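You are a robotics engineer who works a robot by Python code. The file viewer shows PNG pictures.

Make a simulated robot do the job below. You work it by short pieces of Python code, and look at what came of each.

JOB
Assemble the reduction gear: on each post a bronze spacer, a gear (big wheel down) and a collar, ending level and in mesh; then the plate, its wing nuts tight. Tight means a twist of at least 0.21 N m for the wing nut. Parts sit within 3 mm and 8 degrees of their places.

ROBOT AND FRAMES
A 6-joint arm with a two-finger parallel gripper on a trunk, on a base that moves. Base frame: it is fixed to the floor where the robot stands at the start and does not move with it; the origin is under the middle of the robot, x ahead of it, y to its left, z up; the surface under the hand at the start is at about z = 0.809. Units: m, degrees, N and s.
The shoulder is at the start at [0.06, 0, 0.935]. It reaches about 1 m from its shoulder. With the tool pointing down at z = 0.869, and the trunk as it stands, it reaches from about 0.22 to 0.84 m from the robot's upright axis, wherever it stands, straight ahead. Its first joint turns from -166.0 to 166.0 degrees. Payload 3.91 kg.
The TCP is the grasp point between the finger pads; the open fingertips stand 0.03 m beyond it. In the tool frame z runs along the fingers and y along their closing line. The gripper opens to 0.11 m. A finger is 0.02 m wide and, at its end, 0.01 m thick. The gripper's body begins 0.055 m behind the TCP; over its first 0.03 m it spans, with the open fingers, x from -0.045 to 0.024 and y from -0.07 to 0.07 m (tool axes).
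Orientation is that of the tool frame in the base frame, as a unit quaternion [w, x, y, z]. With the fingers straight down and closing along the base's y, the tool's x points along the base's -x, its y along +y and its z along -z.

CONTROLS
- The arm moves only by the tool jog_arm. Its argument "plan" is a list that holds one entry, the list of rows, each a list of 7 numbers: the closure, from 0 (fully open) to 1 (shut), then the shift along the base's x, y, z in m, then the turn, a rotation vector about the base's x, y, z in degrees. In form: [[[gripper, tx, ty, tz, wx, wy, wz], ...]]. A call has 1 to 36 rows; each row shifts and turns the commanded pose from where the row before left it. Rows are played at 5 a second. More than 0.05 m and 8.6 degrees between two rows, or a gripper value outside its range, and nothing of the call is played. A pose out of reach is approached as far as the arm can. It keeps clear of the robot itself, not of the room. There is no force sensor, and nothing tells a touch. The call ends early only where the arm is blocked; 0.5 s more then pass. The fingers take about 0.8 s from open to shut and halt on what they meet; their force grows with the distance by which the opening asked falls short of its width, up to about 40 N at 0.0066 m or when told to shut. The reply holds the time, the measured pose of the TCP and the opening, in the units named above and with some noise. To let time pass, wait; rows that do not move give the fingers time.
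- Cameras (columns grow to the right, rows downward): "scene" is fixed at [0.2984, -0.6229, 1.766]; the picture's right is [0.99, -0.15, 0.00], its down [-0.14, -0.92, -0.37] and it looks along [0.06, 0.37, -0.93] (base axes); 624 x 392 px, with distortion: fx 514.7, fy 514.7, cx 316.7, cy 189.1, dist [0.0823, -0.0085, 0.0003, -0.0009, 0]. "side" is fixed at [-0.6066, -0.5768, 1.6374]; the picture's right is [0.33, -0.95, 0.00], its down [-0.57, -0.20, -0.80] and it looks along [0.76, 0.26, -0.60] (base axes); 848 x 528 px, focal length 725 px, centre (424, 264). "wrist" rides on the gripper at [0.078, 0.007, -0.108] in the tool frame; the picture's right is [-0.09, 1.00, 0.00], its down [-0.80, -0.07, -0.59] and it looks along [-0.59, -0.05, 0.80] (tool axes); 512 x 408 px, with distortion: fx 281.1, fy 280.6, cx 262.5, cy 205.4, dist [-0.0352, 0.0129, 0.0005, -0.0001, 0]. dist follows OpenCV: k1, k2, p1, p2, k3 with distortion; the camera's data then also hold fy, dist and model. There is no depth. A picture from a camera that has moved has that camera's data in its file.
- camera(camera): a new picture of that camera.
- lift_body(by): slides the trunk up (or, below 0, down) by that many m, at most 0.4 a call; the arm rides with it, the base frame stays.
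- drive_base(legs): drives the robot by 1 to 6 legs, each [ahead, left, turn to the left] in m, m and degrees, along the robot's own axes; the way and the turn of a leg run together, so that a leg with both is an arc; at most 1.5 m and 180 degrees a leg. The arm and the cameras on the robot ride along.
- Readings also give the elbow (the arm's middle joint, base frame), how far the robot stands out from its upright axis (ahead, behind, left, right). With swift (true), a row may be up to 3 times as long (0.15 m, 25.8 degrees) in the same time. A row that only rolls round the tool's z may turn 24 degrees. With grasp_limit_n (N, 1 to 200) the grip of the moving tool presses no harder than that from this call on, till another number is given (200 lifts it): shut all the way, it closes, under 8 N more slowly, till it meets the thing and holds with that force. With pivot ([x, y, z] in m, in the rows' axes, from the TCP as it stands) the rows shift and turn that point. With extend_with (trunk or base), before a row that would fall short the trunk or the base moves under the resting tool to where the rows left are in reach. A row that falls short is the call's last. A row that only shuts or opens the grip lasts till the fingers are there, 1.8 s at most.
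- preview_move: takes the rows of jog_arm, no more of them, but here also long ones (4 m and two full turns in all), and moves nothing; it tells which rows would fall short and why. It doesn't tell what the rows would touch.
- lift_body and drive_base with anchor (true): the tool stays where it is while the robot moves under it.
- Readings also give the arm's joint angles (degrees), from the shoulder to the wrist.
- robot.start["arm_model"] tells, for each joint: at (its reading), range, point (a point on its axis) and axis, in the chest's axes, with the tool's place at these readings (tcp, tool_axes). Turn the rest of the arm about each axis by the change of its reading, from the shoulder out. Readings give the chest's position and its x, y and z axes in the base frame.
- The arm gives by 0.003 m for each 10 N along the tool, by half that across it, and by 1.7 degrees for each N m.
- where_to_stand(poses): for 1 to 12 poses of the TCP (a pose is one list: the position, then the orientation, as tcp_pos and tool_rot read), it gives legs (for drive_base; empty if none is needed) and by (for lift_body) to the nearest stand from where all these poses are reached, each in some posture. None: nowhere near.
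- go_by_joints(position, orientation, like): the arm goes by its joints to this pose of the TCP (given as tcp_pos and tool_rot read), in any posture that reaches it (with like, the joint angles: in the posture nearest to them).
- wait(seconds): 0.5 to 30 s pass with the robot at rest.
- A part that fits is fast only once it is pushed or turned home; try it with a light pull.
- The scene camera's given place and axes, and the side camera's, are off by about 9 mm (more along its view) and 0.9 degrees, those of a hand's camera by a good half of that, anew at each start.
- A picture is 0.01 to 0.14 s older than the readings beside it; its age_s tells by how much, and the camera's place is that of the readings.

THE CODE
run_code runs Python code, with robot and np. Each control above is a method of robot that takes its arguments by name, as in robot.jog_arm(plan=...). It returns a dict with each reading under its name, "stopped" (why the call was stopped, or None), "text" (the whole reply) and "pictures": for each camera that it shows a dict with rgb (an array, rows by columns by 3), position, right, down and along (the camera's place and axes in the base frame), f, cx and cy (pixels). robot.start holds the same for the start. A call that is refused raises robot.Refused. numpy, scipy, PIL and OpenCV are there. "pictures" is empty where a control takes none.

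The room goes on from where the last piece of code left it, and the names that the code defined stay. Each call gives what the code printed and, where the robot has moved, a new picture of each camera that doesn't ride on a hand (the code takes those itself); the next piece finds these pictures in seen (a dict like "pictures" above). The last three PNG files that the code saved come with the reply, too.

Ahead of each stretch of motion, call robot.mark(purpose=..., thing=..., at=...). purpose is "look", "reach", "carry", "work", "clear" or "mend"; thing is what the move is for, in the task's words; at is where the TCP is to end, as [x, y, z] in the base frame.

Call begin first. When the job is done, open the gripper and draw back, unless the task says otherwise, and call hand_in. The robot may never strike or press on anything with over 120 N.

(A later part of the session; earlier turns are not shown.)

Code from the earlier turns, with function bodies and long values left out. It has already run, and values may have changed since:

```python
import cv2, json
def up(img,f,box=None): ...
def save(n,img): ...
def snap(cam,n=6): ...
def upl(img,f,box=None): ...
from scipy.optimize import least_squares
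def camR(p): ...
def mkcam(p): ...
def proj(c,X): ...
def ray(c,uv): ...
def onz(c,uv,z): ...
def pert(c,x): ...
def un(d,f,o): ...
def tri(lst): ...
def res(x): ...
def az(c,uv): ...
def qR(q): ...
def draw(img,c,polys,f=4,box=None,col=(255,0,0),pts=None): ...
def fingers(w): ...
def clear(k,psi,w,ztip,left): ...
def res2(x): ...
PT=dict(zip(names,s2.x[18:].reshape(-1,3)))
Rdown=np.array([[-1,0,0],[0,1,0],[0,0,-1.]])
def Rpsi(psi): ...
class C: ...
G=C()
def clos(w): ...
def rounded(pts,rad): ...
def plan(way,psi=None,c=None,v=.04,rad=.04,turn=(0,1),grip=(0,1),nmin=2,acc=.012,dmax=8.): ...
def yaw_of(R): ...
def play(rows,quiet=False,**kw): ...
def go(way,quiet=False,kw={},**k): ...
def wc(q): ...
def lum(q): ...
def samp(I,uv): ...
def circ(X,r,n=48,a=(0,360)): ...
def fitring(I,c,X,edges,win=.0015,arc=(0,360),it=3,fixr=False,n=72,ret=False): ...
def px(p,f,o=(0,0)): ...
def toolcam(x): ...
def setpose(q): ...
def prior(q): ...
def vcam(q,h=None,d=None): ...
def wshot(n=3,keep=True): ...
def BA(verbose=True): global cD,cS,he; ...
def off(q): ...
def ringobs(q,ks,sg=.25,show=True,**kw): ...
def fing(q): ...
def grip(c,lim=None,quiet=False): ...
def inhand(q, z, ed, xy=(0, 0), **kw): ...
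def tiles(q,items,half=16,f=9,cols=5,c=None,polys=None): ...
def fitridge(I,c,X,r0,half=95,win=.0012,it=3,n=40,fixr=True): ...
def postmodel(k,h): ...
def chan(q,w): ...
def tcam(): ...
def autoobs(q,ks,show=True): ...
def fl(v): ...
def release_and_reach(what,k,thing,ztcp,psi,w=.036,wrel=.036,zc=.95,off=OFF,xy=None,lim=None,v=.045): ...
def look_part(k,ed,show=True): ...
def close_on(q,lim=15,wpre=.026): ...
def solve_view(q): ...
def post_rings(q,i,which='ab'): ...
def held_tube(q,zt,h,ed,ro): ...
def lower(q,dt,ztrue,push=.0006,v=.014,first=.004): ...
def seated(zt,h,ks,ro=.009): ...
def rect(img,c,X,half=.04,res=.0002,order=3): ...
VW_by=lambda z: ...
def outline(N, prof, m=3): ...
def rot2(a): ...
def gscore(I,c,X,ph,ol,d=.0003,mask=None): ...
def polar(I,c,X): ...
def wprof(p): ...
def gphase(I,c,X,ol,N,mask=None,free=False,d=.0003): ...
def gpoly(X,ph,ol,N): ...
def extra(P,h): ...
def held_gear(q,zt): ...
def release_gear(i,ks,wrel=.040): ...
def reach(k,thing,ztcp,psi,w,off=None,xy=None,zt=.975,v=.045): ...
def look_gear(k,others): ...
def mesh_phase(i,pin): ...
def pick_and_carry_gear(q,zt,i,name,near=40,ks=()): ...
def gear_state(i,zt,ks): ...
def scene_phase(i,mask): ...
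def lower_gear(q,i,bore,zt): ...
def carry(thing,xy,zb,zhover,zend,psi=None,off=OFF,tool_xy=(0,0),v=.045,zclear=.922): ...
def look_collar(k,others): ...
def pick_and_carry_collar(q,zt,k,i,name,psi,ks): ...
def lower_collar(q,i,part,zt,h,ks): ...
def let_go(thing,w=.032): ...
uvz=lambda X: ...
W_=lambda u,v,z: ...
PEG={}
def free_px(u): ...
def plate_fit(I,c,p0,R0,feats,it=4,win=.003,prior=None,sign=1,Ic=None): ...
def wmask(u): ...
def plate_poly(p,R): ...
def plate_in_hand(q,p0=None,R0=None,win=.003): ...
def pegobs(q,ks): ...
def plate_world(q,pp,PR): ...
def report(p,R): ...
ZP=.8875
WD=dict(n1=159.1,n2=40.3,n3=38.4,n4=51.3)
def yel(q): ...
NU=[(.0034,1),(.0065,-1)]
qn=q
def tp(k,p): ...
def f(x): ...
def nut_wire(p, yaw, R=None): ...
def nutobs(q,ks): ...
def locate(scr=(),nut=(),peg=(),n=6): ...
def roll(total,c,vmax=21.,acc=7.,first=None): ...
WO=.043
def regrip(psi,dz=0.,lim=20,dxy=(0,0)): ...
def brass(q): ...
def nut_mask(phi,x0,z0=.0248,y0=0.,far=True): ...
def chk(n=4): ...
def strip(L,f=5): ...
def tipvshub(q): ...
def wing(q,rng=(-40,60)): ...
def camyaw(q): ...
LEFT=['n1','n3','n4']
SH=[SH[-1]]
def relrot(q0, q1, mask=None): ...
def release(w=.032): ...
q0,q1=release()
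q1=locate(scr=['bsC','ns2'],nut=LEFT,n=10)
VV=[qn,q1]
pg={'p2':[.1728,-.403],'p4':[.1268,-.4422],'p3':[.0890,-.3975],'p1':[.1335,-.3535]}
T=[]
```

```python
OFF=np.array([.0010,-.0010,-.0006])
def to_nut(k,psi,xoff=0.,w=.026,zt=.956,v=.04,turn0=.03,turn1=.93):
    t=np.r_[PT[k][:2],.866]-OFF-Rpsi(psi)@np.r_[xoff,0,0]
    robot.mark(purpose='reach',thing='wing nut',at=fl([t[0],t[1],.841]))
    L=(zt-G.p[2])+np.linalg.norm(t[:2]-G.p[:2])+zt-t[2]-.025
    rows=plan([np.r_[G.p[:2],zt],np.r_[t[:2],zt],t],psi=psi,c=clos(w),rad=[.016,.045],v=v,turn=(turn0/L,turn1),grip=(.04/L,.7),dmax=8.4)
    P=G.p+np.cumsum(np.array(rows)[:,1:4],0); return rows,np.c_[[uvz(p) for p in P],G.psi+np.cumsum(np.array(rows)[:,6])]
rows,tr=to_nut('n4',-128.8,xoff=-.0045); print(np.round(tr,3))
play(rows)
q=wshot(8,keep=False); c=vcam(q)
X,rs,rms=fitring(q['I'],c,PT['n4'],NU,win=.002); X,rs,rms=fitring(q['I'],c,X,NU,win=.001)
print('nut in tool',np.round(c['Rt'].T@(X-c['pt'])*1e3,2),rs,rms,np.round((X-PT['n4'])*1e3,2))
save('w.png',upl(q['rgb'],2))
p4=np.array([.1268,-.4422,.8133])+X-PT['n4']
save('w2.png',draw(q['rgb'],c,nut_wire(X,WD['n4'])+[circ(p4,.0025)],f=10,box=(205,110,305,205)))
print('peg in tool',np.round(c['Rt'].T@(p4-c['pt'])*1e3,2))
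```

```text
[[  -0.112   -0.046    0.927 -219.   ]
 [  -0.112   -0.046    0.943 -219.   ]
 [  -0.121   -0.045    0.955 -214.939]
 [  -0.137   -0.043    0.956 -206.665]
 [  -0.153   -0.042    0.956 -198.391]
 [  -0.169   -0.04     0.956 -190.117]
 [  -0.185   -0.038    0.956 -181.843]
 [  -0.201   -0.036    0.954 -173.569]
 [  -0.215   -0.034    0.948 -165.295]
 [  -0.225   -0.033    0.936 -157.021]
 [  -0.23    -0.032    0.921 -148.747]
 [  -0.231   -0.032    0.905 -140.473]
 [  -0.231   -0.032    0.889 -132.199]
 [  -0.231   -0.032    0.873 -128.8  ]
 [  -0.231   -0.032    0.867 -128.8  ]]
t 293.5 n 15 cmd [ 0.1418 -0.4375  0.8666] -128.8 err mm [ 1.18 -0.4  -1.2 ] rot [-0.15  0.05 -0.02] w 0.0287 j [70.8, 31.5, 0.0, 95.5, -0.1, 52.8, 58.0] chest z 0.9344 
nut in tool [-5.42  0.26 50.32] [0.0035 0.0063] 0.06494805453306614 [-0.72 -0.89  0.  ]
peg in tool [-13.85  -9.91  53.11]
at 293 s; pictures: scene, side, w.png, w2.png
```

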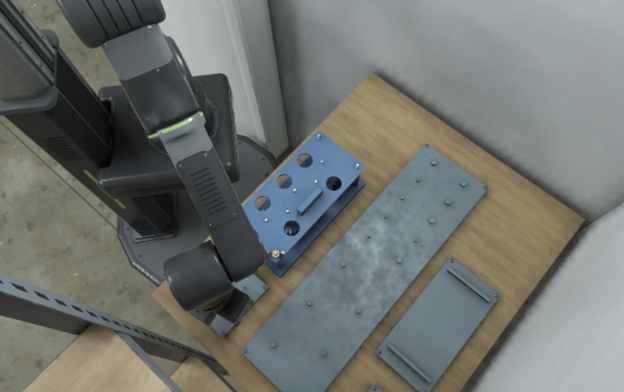

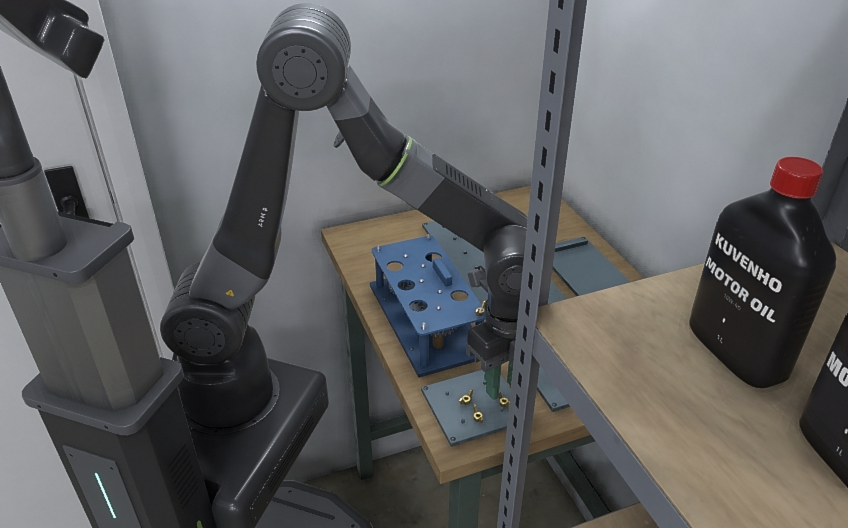

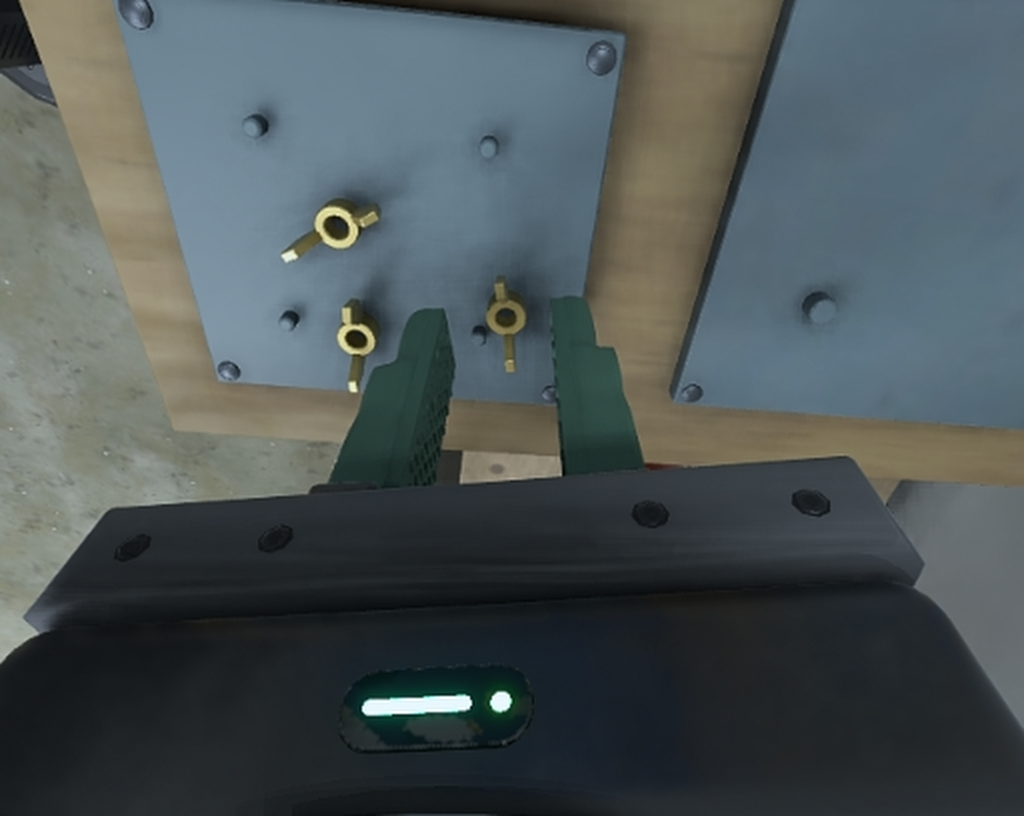

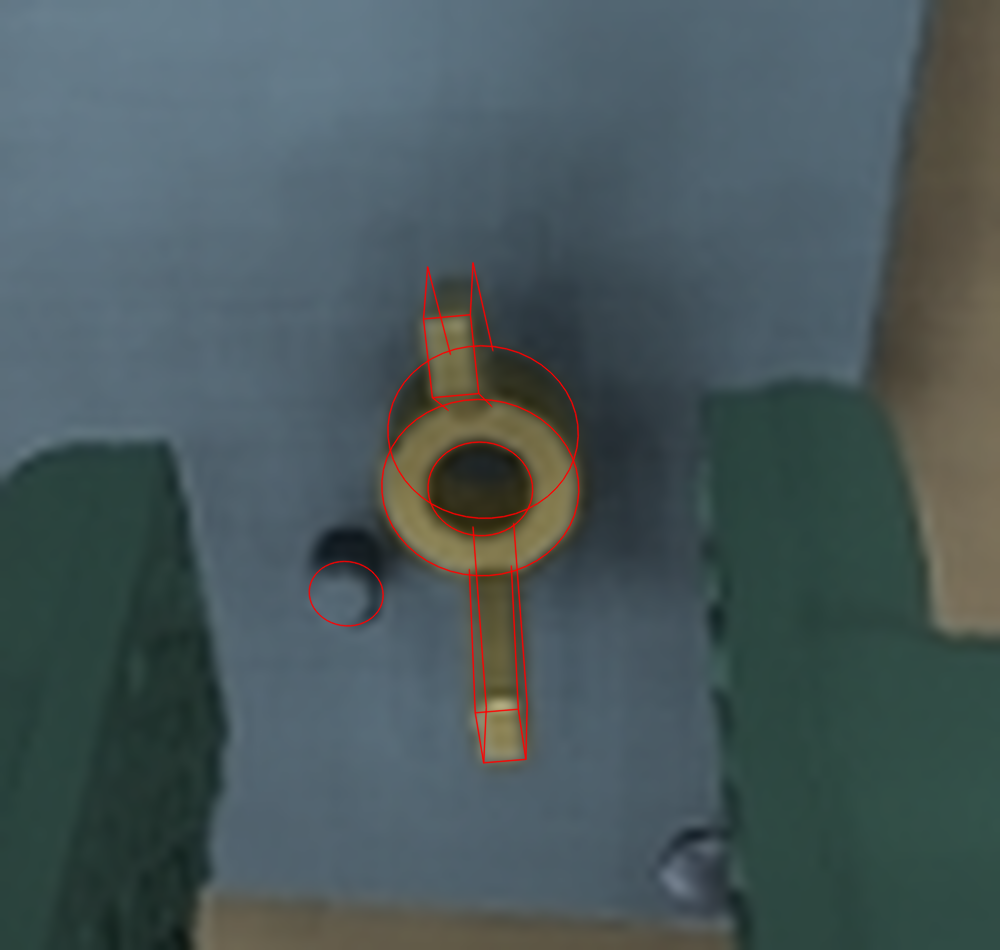

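```python
q=locate(scr=['ns1','ns2','ns3'],nut=LEFT,peg=['k6']); c=vcam(q); q4=q
tn=c['Rt'].T@(PT['n4']-c['pt']); print('nut in tool',np.round(tn*1e3,2))
X3=onz(c,np.array([289,322])/2-.25,.8133); a=np.radians(WD['n3']); dd=X3-PT['n3']; print('peg3',X3,np.round(np.array([dd[0]*np.cos(a)+dd[1]*np.sin(a),-dd[0]*np.sin(a)+dd[1]*np.cos(a)])*1e3,1))
d=c['Rt']@(tn-[-.0048,0,.0240]); print(np.round(d*1e3,2))
go([G.p+d],c=clos(.022),v=.012,acc=.006)
qb=locate(scr=['ns1','ns2','ns3'],nut=['n1','n3']); cb=vcam(qb); tn=cb['Rt'].T@(PT['n4']-cb['pt']); print('nut in tool',np.round(tn*1e3,2))
assert tn[0]<-.0040
play([[1.,0,0,0,0,0,0]],grasp_limit_n=20)
q=locate(scr=['ns1','ns2','ns3'],nut=['n1','n3']); c=vcam(q); tn=c['Rt'].T@(PT['n4']-c['pt']); print('nut in tool',np.round(tn*1e3,2))
save('w2.png',np.hstack([draw(q['rgb'],tcam(),p_,f=11,box=(215,135,285,220)) for p_ in (nut_wire(Rdown@tn,0),[])]))
```

```text
['ns2', 'ns3', 'n1', 'n3', 'n4'] view rms 0.21 true-cmd [ 1.27 -0.13 -0.43] -tcp [0.09 0.27 0.77] rot [-0.13 -0.1  -0.14]
nut in tool [-5.32  0.21 50.09]
peg3 [ 0.0865 -0.3936  0.8133] [ 2.3 22.4]
[ -0.11  -0.59 -26.09]
t 295.6 n 5 cmd [ 0.1417 -0.4381  0.8405] -128.8 err mm [ 0.99 -0.7  -0.71] rot [ 0.26 -0.   -0.02] w 0.0246 j [70.9, 34.4, 0.0, 96.4, 0.0, 49.4, 57.9] chest z 0.9344 
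['ns2', 'ns3', 'n1', 'n3'] view rms 0.20 true-cmd [ 1.68 -0.19 -0.28] -tcp [0.69 0.51 0.43] rot [ 0.1  -0.08 -0.1 ]
nut in tool [-5.08 -0.3  24.13]
t 296.9 n 1 cmd [ 0.1417 -0.4381  0.8405] -128.8 err mm [ 1.19 -1.   -0.71] rot [ 0.1   0.05 -0.02] w 0.0113 j [70.9, 34.4, 0.0, 96.4, -0.1, 49.3, 58.0] chest z 0.9344 
['ns2', 'ns3', 'n1', 'n3'] view rms 0.20 true-cmd [ 1.86 -0.28 -0.03] -tcp [0.67 0.72 0.69] rot [ 0.02 -0.05 -0.13]
nut in tool [-5.08 -0.5  24.4 ]
at 297 s; pictures: scene, side, w2.png
```

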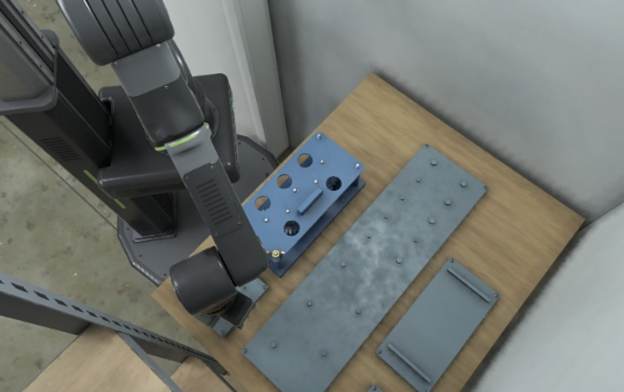

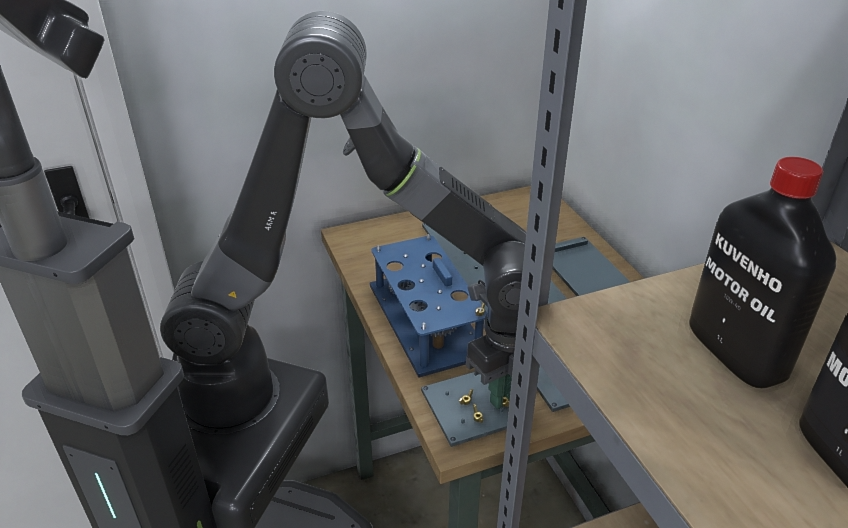

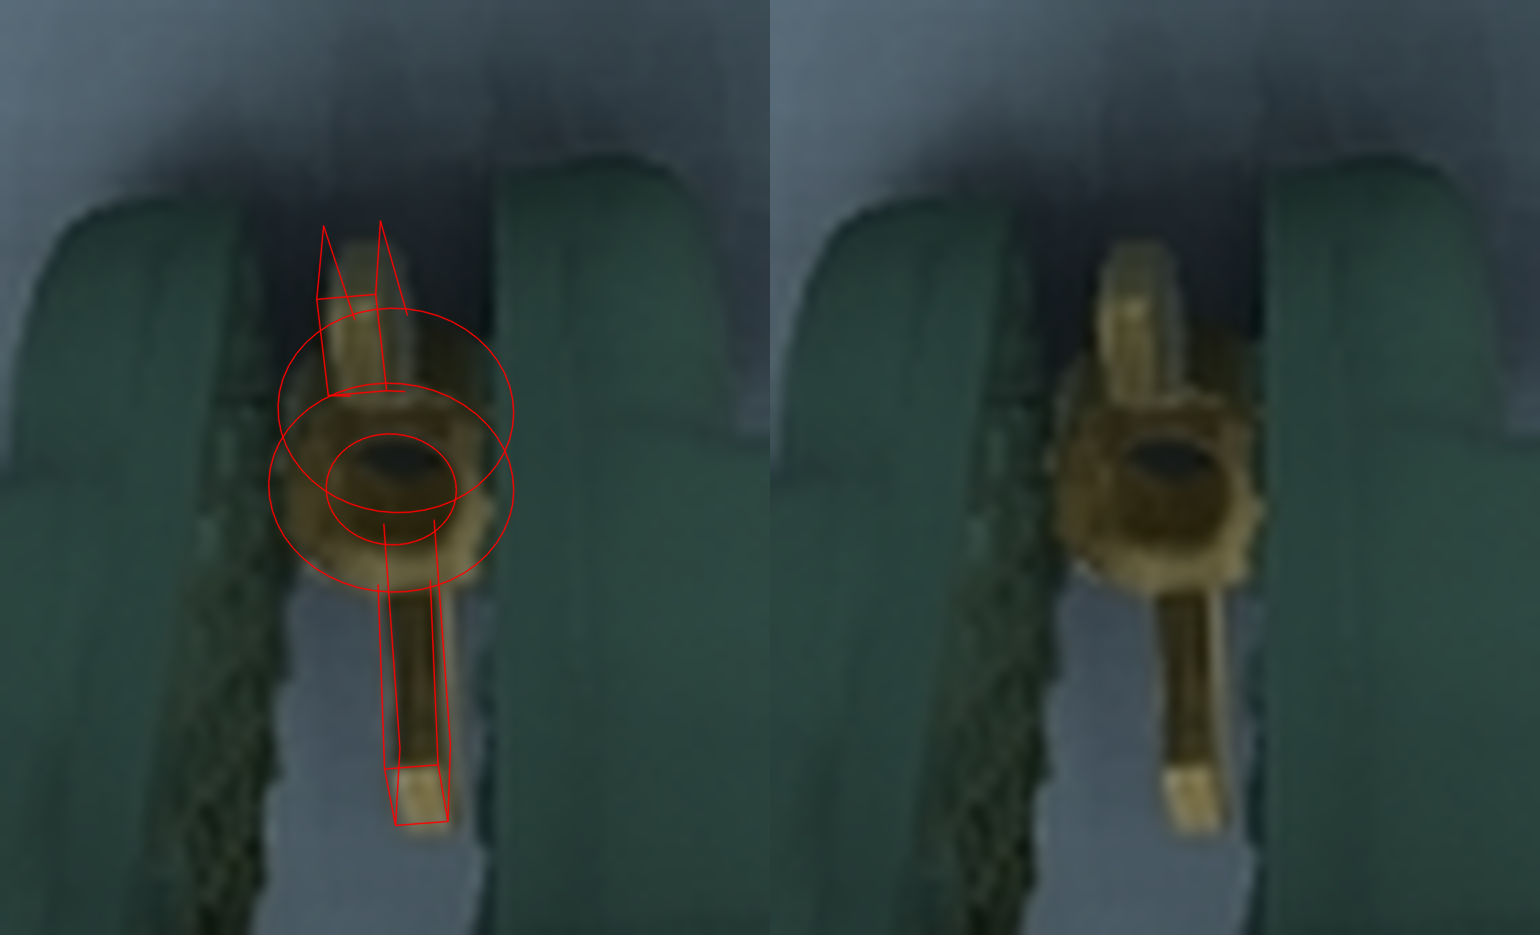

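```python
LEFT=['n1','n3']; nt=np.array([-.00515,0,.0242])
def to_stud(j,psi,nt,v=.04,zt=.956,turn0=.04):
    t=np.r_[PT[j][:2],PT[j][2]+.0075+nt[2]+.008]-OFF-Rpsi(psi)@np.r_[nt[:2],0]
    robot.mark(purpose='carry',thing='wing nut',at=fl([t[0],t[1],t[2]-.015]))
    L=(zt-G.p[2])+np.linalg.norm(t[:2]-G.p[:2])+zt-t[2]-.025
    rows=plan([np.r_[G.p[:2],zt],np.r_[t[:2],zt],t],psi=psi,rad=[.045,.018],v=v,turn=(turn0/L,.98),dmax=8.4)
    P=G.p+np.cumsum(np.array(rows)[:,1:4],0); return rows,np.c_[[uvz(p) for p in P],G.psi+np.cumsum(np.array(rows)[:,6])]
rows,tr=to_stud('A',12.,nt); print(np.round(tr,3)); print(robot.preview_move(plan=[rows])['text'])
play(rows)
def locate2(n=8,skip=()):
    import io,contextlib
    q=wshot(n,keep=False); pl=[]
    for it in range(2):
        c=vcam(q); q['o']={}; pl=[]
        ok=lambda u:8<u[0]<504 and 8<u[1]<226 and not (178<u[0]<308 and u[1]>140)
        def hidden(X):
            Y=c['t']+(X-c['t'])*(c['t'][2]-.886)/(c['t'][2]-X[2]); U=uvz(Y); return abs(U[0])<.130 and abs(U[1])<.066
        for k in ['A','B','C','D','P1','P2','P3','P4','P5']:
            if k in skip or not ok(proj(c,PT[k])): continue
            X,rs,rms=fitring(q['I'],c,PT[k],[(.002 if len(k)==1 else .0018,-1)],win=.0012); q['o'][k]=(proj(c,X),.3 if len(k)==1 else .45); pl.append(circ(X,rs[0]))
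        with contextlib.redirect_stdout(io.StringIO()):
            pl+=autoobs(q,[k for k in ['bsA','bsB','bsC','bsD','ns1','ns2','ns3','ts1','ts2','ts3'] if ok(proj(c,PT[k])) and not hidden(PT[k])])
            pl+=nutobs(q,[k for k in LEFT if ok(proj(c,PT[k])) and not hidden(PT[k])])
            pl+=pegobs(q,[k for k in ['k1','k2','k3','k4','k7'] if not hidden(PEG[k][0])])
            if it==0: solve_view(q)
    q['pl']=pl; print(list(q['o']),end=' '); solve_view(q); return q
q=locate2(); c=vcam(q)
Xn=c['pt']+c['Rt']@(nt+[0,0,.008]); print('nut bottom - stud tip',np.round((Xn-PT['A'])*1e3,2))
save('w.png',draw(q['rgb'],c,q['pl'],f=3,box=(0,0,512,300)))
save('w2.png',np.hstack([draw(q['rgb'],c,p_,f=11,box=(215,135,285,220)) for p_ in (nut_wire(c['pt']+c['Rt']@nt,yaw_of(c['Rt'])),[circ(PT['A'],.002),circ(np.r_[PT['A'][:2],ZP],.003)])]))
```

```text
[[  -0.231   -0.032    0.847 -128.8  ]
 [  -0.231   -0.032    0.865 -128.8  ]
 [  -0.231   -0.032    0.889 -126.031]
 [  -0.231   -0.032    0.913 -117.722]
 [  -0.226   -0.031    0.936 -109.414]
 [  -0.209   -0.027    0.952 -101.106]
 [  -0.186   -0.021    0.956  -92.797]
 [  -0.163   -0.015    0.956  -84.489]
 [  -0.139   -0.01     0.956  -76.181]
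 [  -0.116   -0.004    0.956  -67.872]
 [  -0.092    0.002    0.956  -59.564]
 [  -0.069    0.008    0.956  -51.256]
 [  -0.045    0.014    0.956  -42.948]
 [  -0.022    0.02     0.956  -34.639]
 [   0.001    0.025    0.956  -26.331]
 [   0.025    0.031    0.956  -18.023]
 [   0.048    0.037    0.956   -9.714]
 [   0.072    0.043    0.956   -1.406]
 [   0.095    0.049    0.955    6.902]
 [   0.107    0.052    0.944   12.   ]
 [   0.107    0.052    0.938   12.   ]]
every row is in reach
t 301.5 n 21 cmd [ 0.3442 -0.1544  0.9375] 12.0 err mm [ 0.69 -0.52 -0.24] rot [-0.02  0.23  0.29] w 0.0113 j [16.8, 11.0, 0.0, 109.4, -0.1, 59.8, -29.1] chest z 0.9356 
['P1', 'P2', 'P3', 'bsA', 'k2', 'k3', 'k4'] view rms 0.17 true-cmd [ 0.97  0.21 -1.55] -tcp [ 0.28  0.73 -1.32] rot [0.02 0.13 0.33]
nut bottom - stud tip [-0.11  1.25  6.54]
at 301 s; pictures: scene, side, w.png, w2.png
```

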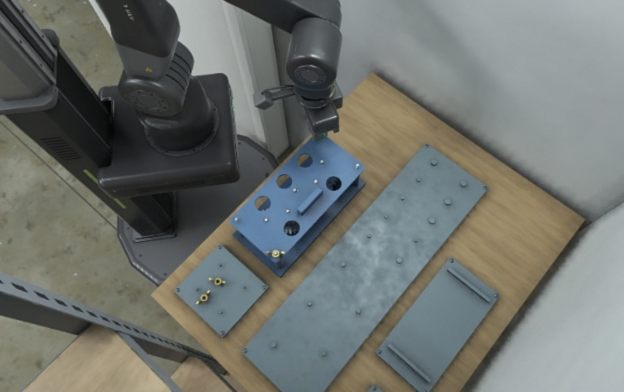

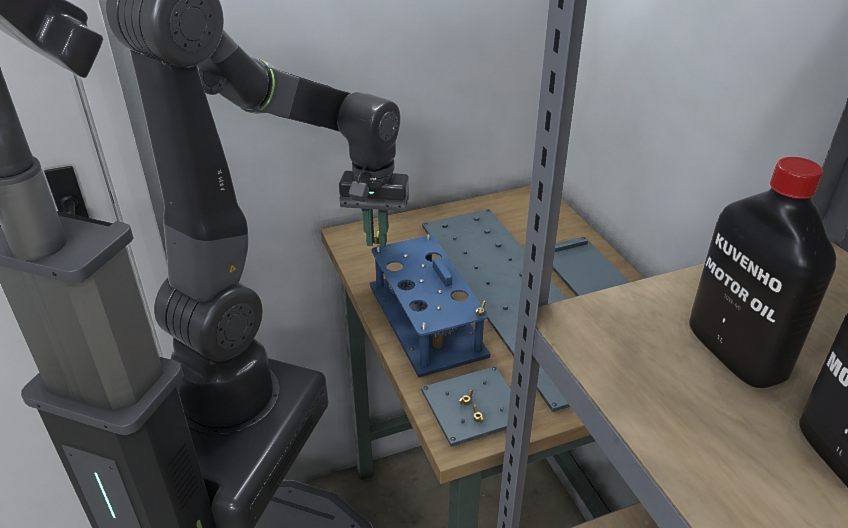

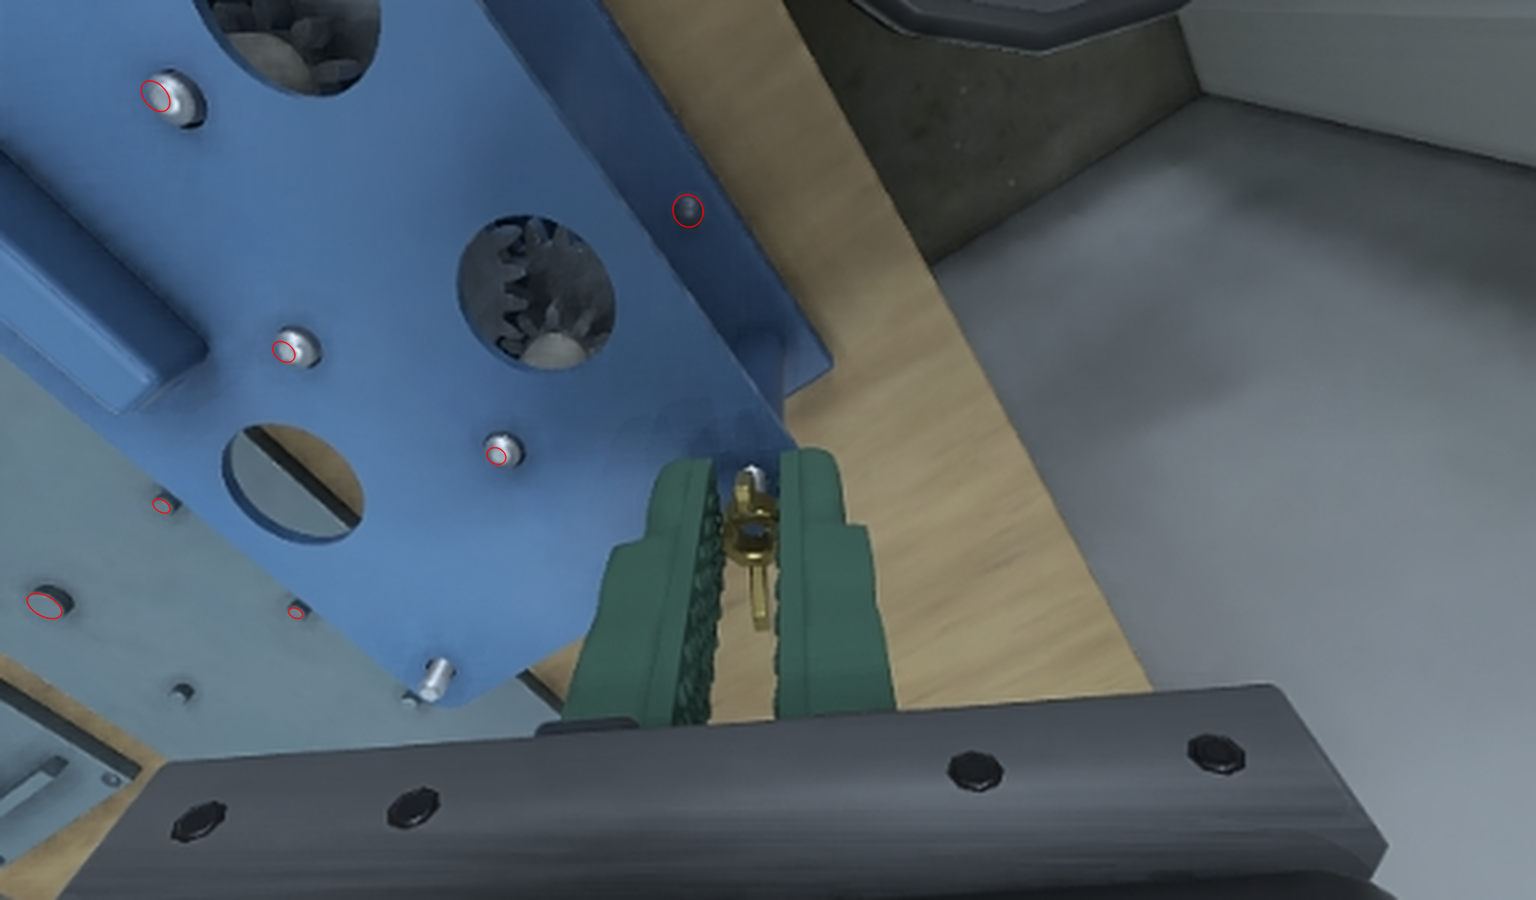

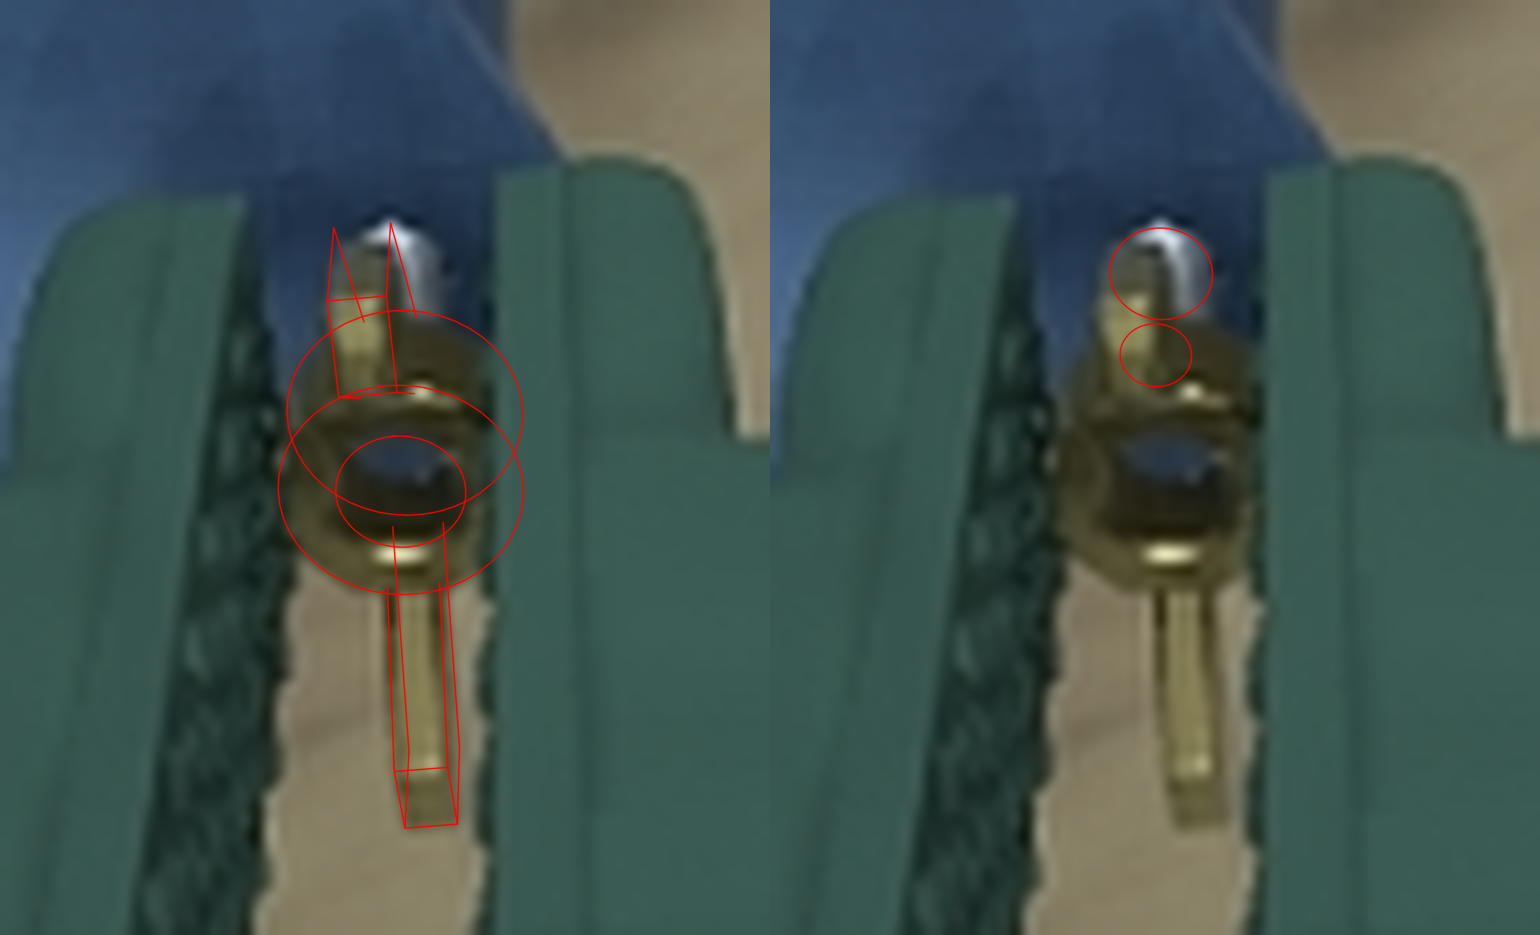

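```python
def slide_on(dx,dy,total):
    pr=np.array([2,3,2.6,2,2,2,1.2]); pr=pr*total/pr.sum()
    rows=[[1.,0,0,-float(p),0,0,0] for p in pr]; rows[0][1:3]=[dx*.7,dy*.7]; rows[1][1:3]=[dx*.3,dy*.3]; return play(rows)
q_prev=q
slide_on(.0001,-.0009,.0152)
q=locate2(); c=vcam(q)
Xn=c['pt']+c['Rt']@(nt+[0,0,.008]); print('nut bottom - stud tip',np.round((Xn-PT['A'])*1e3,2))
save('w2.png',np.hstack([upl(z_['rgb'],11,(215,135,285,220)) for z_ in (q_prev,q)]))
```

```text
t 303.0 n 7 cmd [ 0.3443 -0.1553  0.9223] 12.0 err mm [ 1.29 -0.22  1.16] rot [0.23 0.02 0.29] w 0.0114 j [17.1, 12.4, 0.0, 110.6, 0.0, 57.1, -29.4] chest z 0.9357 
['P1', 'P2', 'P3', 'bsA'] view rms 0.16 true-cmd [ 1.06 -0.06  0.02] -tcp [-0.23  0.16 -1.14] rot [0.15 0.05 0.23]
nut bottom - stud tip [ 0.13  0.14 -7.08]
at 303 s; pictures: scene, side, w2.png
```

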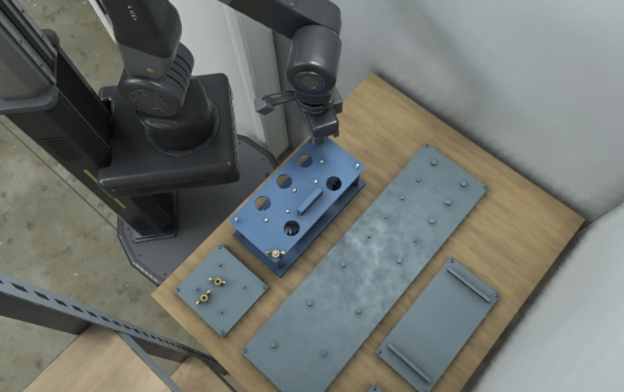

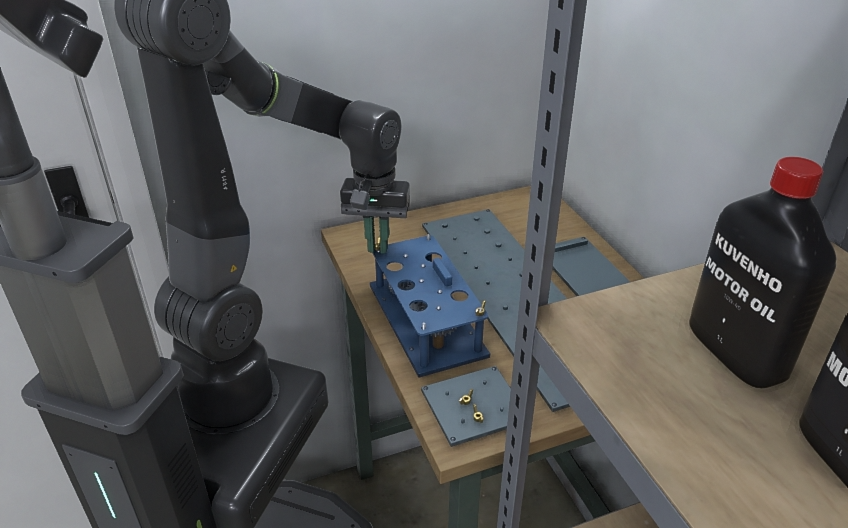

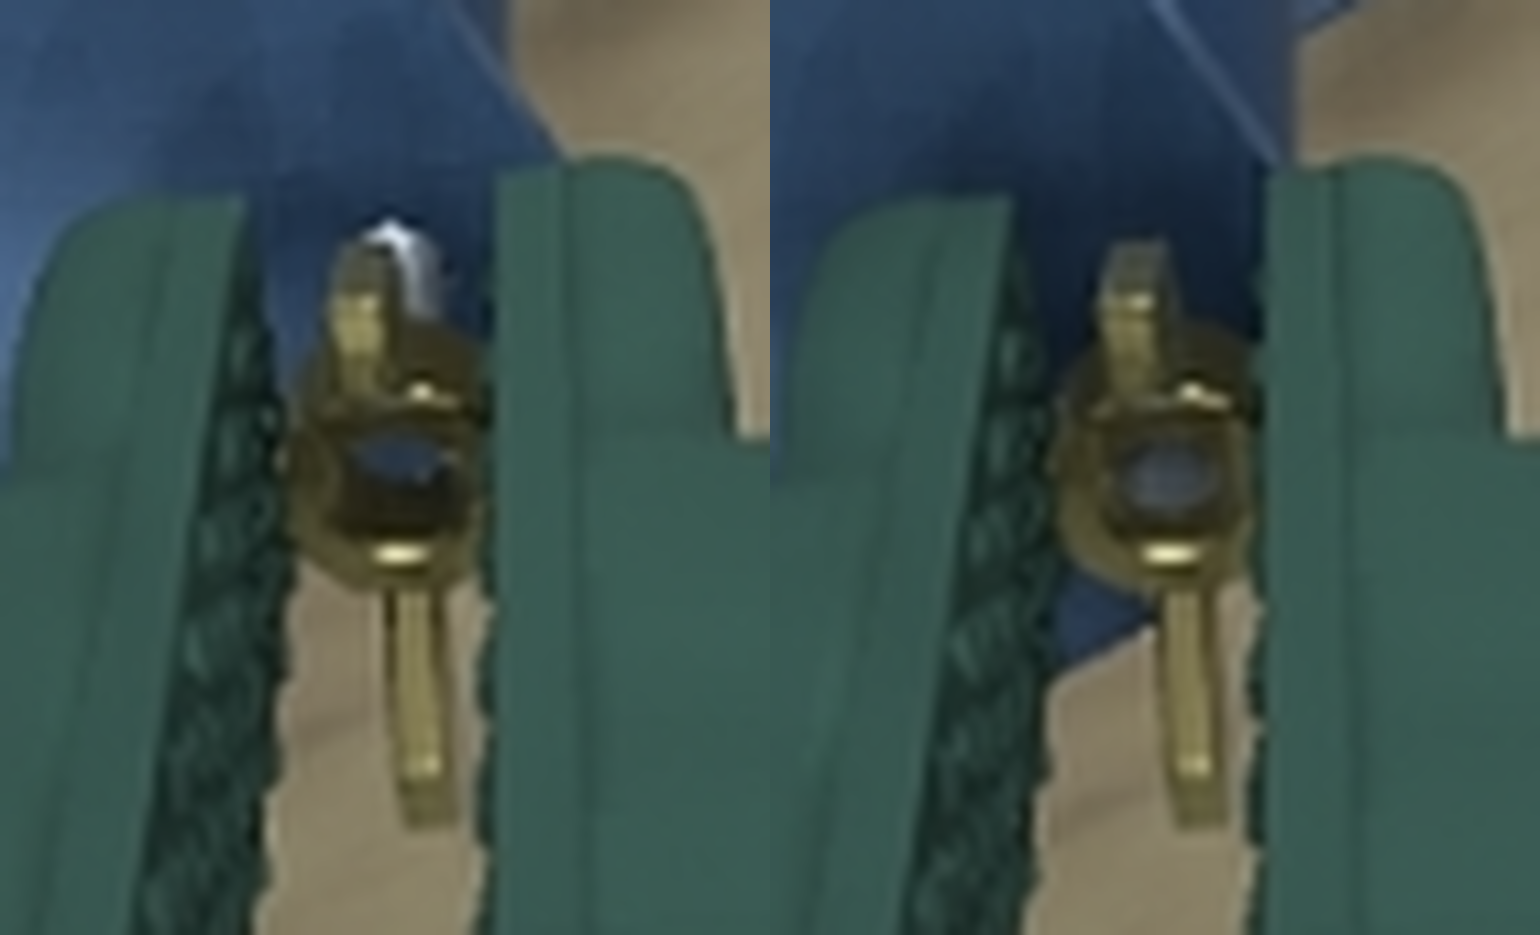

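```python
robot.mark(purpose='work',thing='wing nut',at=fl([*PT['A'][:2],.921]))
def ecc_roll(total,nt,dz=0.):
    r=roll(total,1.,vmax=8.5,acc=4.25); ps=G.psi
    for row in r:
        d=(Rpsi(ps)-Rpsi(ps+row[6]))@np.r_[nt[:2],0]; ps+=row[6]; row[1:4]=[float(d[0]),float(d[1]),dz/len(r)]
    return r
rows=ecc_roll(-199.,nt,-.0006); print(len(rows),robot.preview_move(plan=[rows])['text'])
play(rows)
q1=wshot(6,keep=False)
d=Rpsi(G.psi)@np.r_[nt[:2],0]; print('centre cmd',G.p+d,'stud',PT['A'])
r=roll(340.,clos(WO),vmax=23.5,acc=8.); r[0][1:3]=[float(d[0]),float(d[1])]; print(robot.preview_move(plan=[r])['text'])
save('w2.png',np.hstack([upl(z_['rgb'],11,(215,135,285,220)) for z_ in (q,q1)]))
```

```text
25 every row is in reach
t 308.4 n 25 cmd [ 0.3545 -0.1548  0.9217] -187.0 err mm [1.04 0.04 0.66] rot [0.   0.   0.23] w 0.0113 j [16.5, 13.5, 0.0, 109.4, 0.0, 57.2, 170.3] chest z 0.9356 
centre cmd [ 0.3493 -0.1542  0.9217] stud [ 0.3502 -0.1543  0.8972]
every row is in reach
at 308 s; pictures: scene, side, w2.png
```

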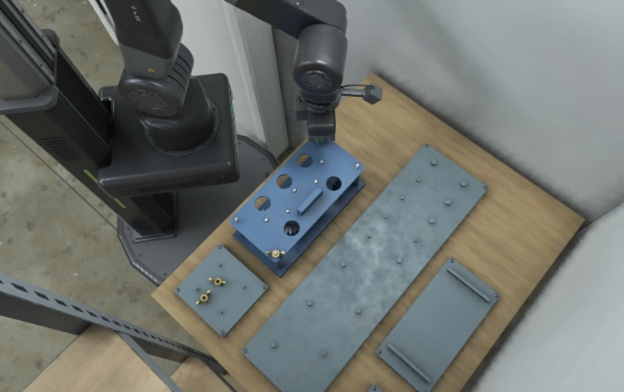

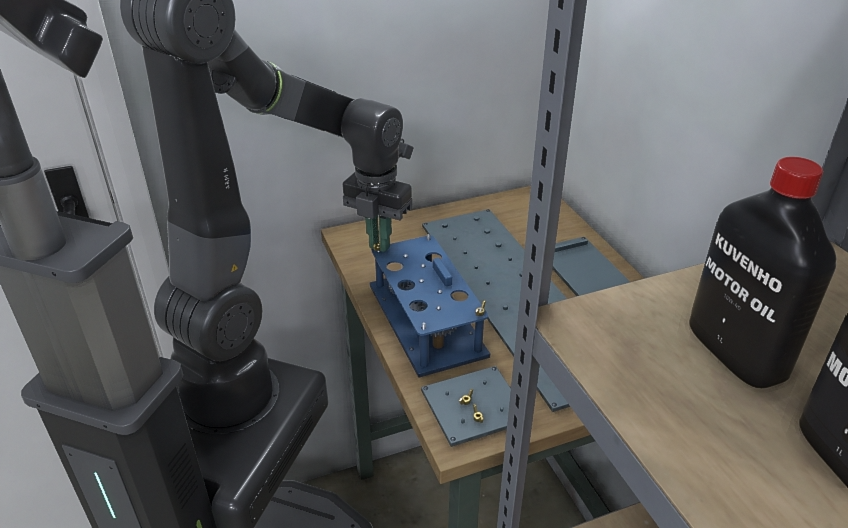

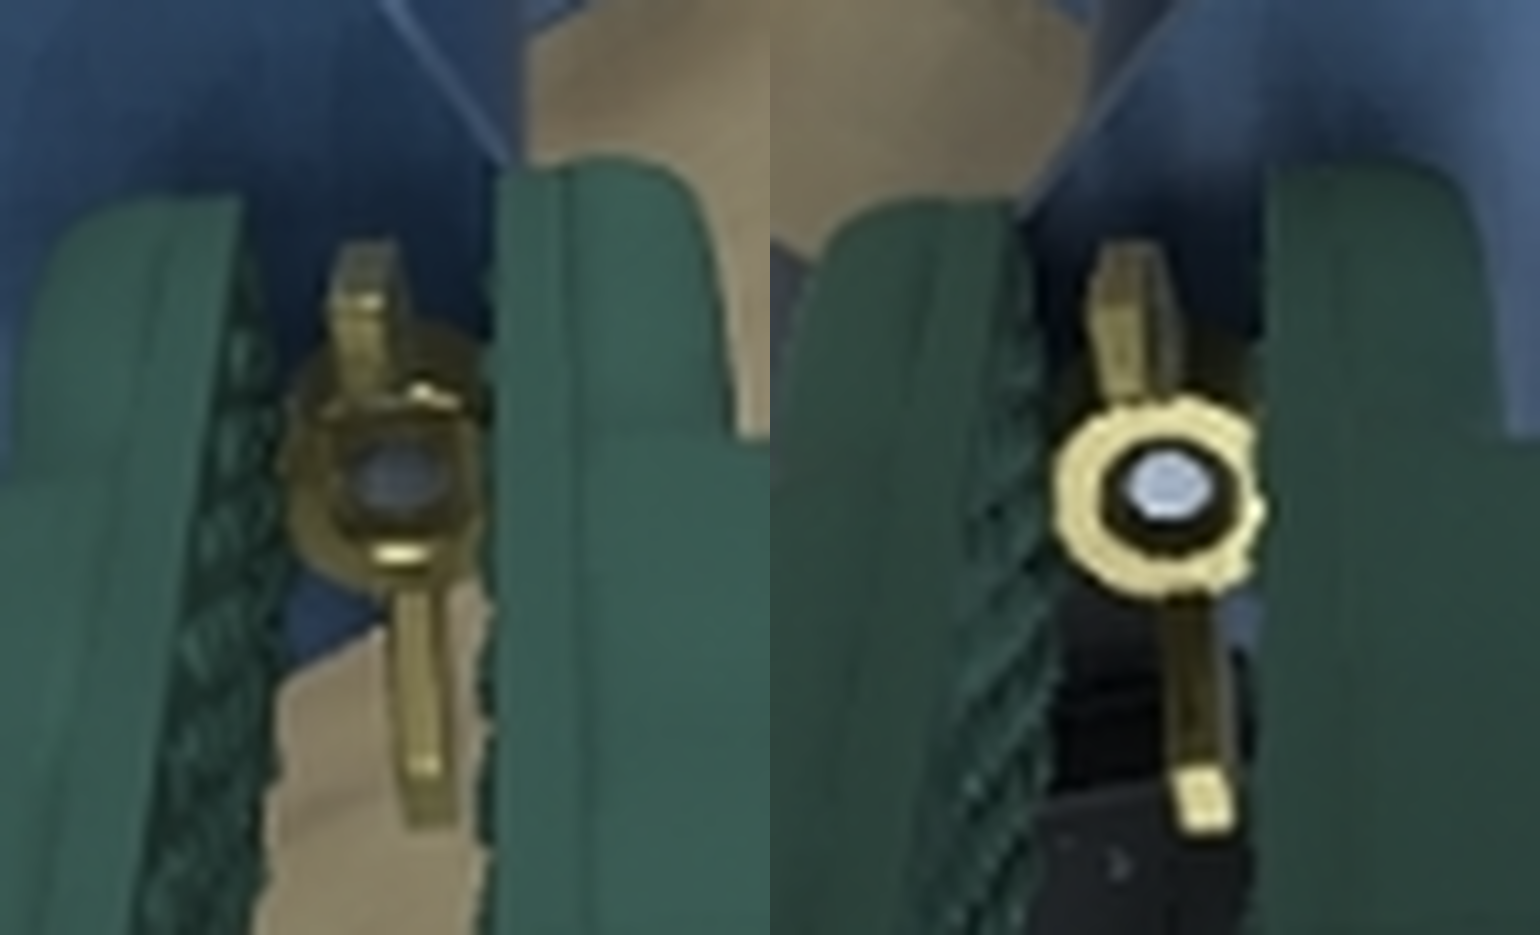

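```python
def regrip(psi,dz=0.,lim=15,dxy=(0,0),quiet=True):
    r=roll(psi-G.psi,clos(WO),vmax=23.5,acc=8.); r[0][1:4]=[float(dxy[0]),float(dxy[1]),float(dz)]; r[-1][0]=clos(.038)
    return play([[clos(WO),0,0,0,0,0,0]]+r+[[1.,0,0,0,0,0,0]],quiet,grasp_limit_n=lim)
def stroke(psi): return play(roll(psi-G.psi,1.,vmax=23.,acc=7.7),quiet=True)
SH=[]
regrip(153.,-.0002,dxy=d[:2],quiet=False); q=chk()
assert G.last['width']<.0135
stroke(-187.); q=chk()
regrip(153.,-.0003,quiet=False); q=chk()
save('w.png',strip(SH,6))
```

```text
t 315.2 n 19 cmd [ 0.3493 -0.1542  0.9215] 153.0 err mm [ 0.56 -1.19  0.36] rot [0.16 0.2  0.29] w 0.0124 j [16.8, 13.0, 0.0, 110.0, 0.2, 57.1, -170.1] chest z 0.9356 
   psi 153.0 wing 22.5 x0 -1.9 w 0.0124 yaw err 0.29 / 0.10  z 0.9216
   psi -187.0 wing 25.0 x0 -1.7 w 0.0124 yaw err -0.11 / -0.25  z 0.9214
t 325.8 n 19 cmd [ 0.3493 -0.1542  0.9212] 153.0 err mm [ 0.26 -0.59  1.06] rot [0.25 0.06 0.29] w 0.0125 j [16.9, 13.0, 0.0, 110.0, 0.3, 57.0, -170.3] chest z 0.9356 
   psi 153.0 wing 24.5 x0 -1.9 w 0.0125 yaw err 0.29 / 0.12  z 0.9219
at 326 s; pictures: scene, side, w.png
```

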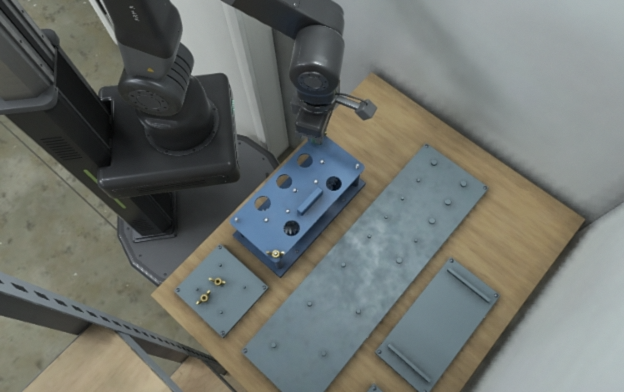

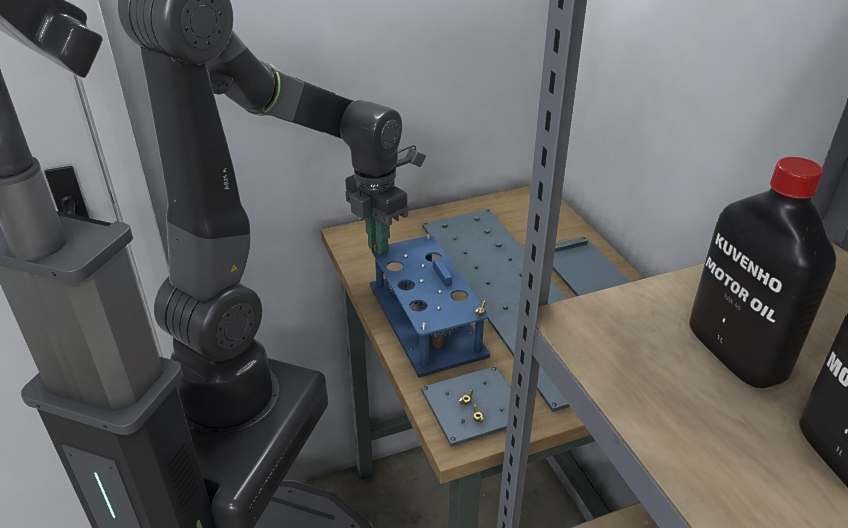

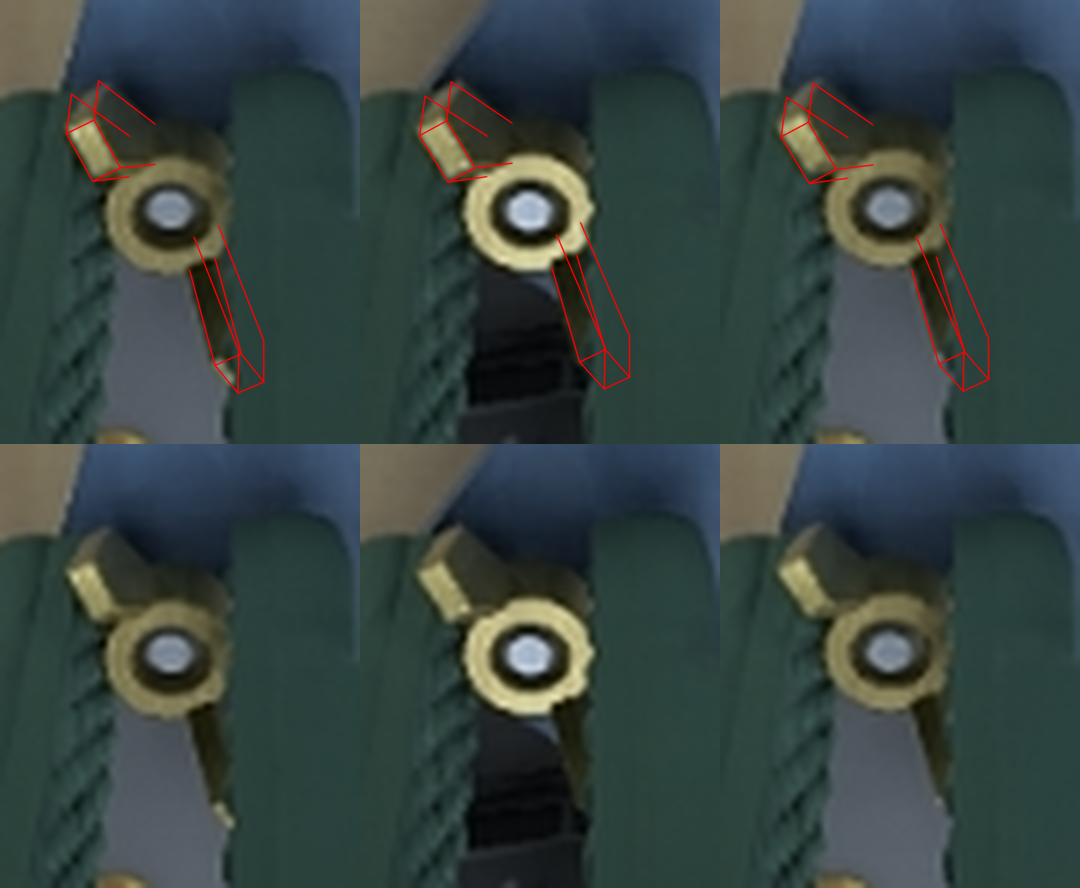

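```python
SH=[]
for i in range(2):
    stroke(-187.); q=chk(); assert G.last['width']<.0135 and G.rerr[2]<.8
    regrip(153.,-.0004); q=chk(); assert G.last['width']<.0135
save('w.png',strip(SH,6))
```

```text
psi -187.0 wing 24.5 x0 -1.5 w 0.0124 yaw err 0.00 / -0.17  z 0.9209
   psi 153.0 wing 24.0 x0 -1.9 w 0.0125 yaw err 0.18 / 0.02  z 0.9208
   psi -187.0 wing 24.0 x0 -1.3 w 0.0124 yaw err -0.11 / -0.26  z 0.9202
   psi 153.0 wing 23.5 x0 -1.5 w 0.0124 yaw err -0.07 / -0.13  z 0.9200
at 347 s; pictures: scene, side, w.png
```

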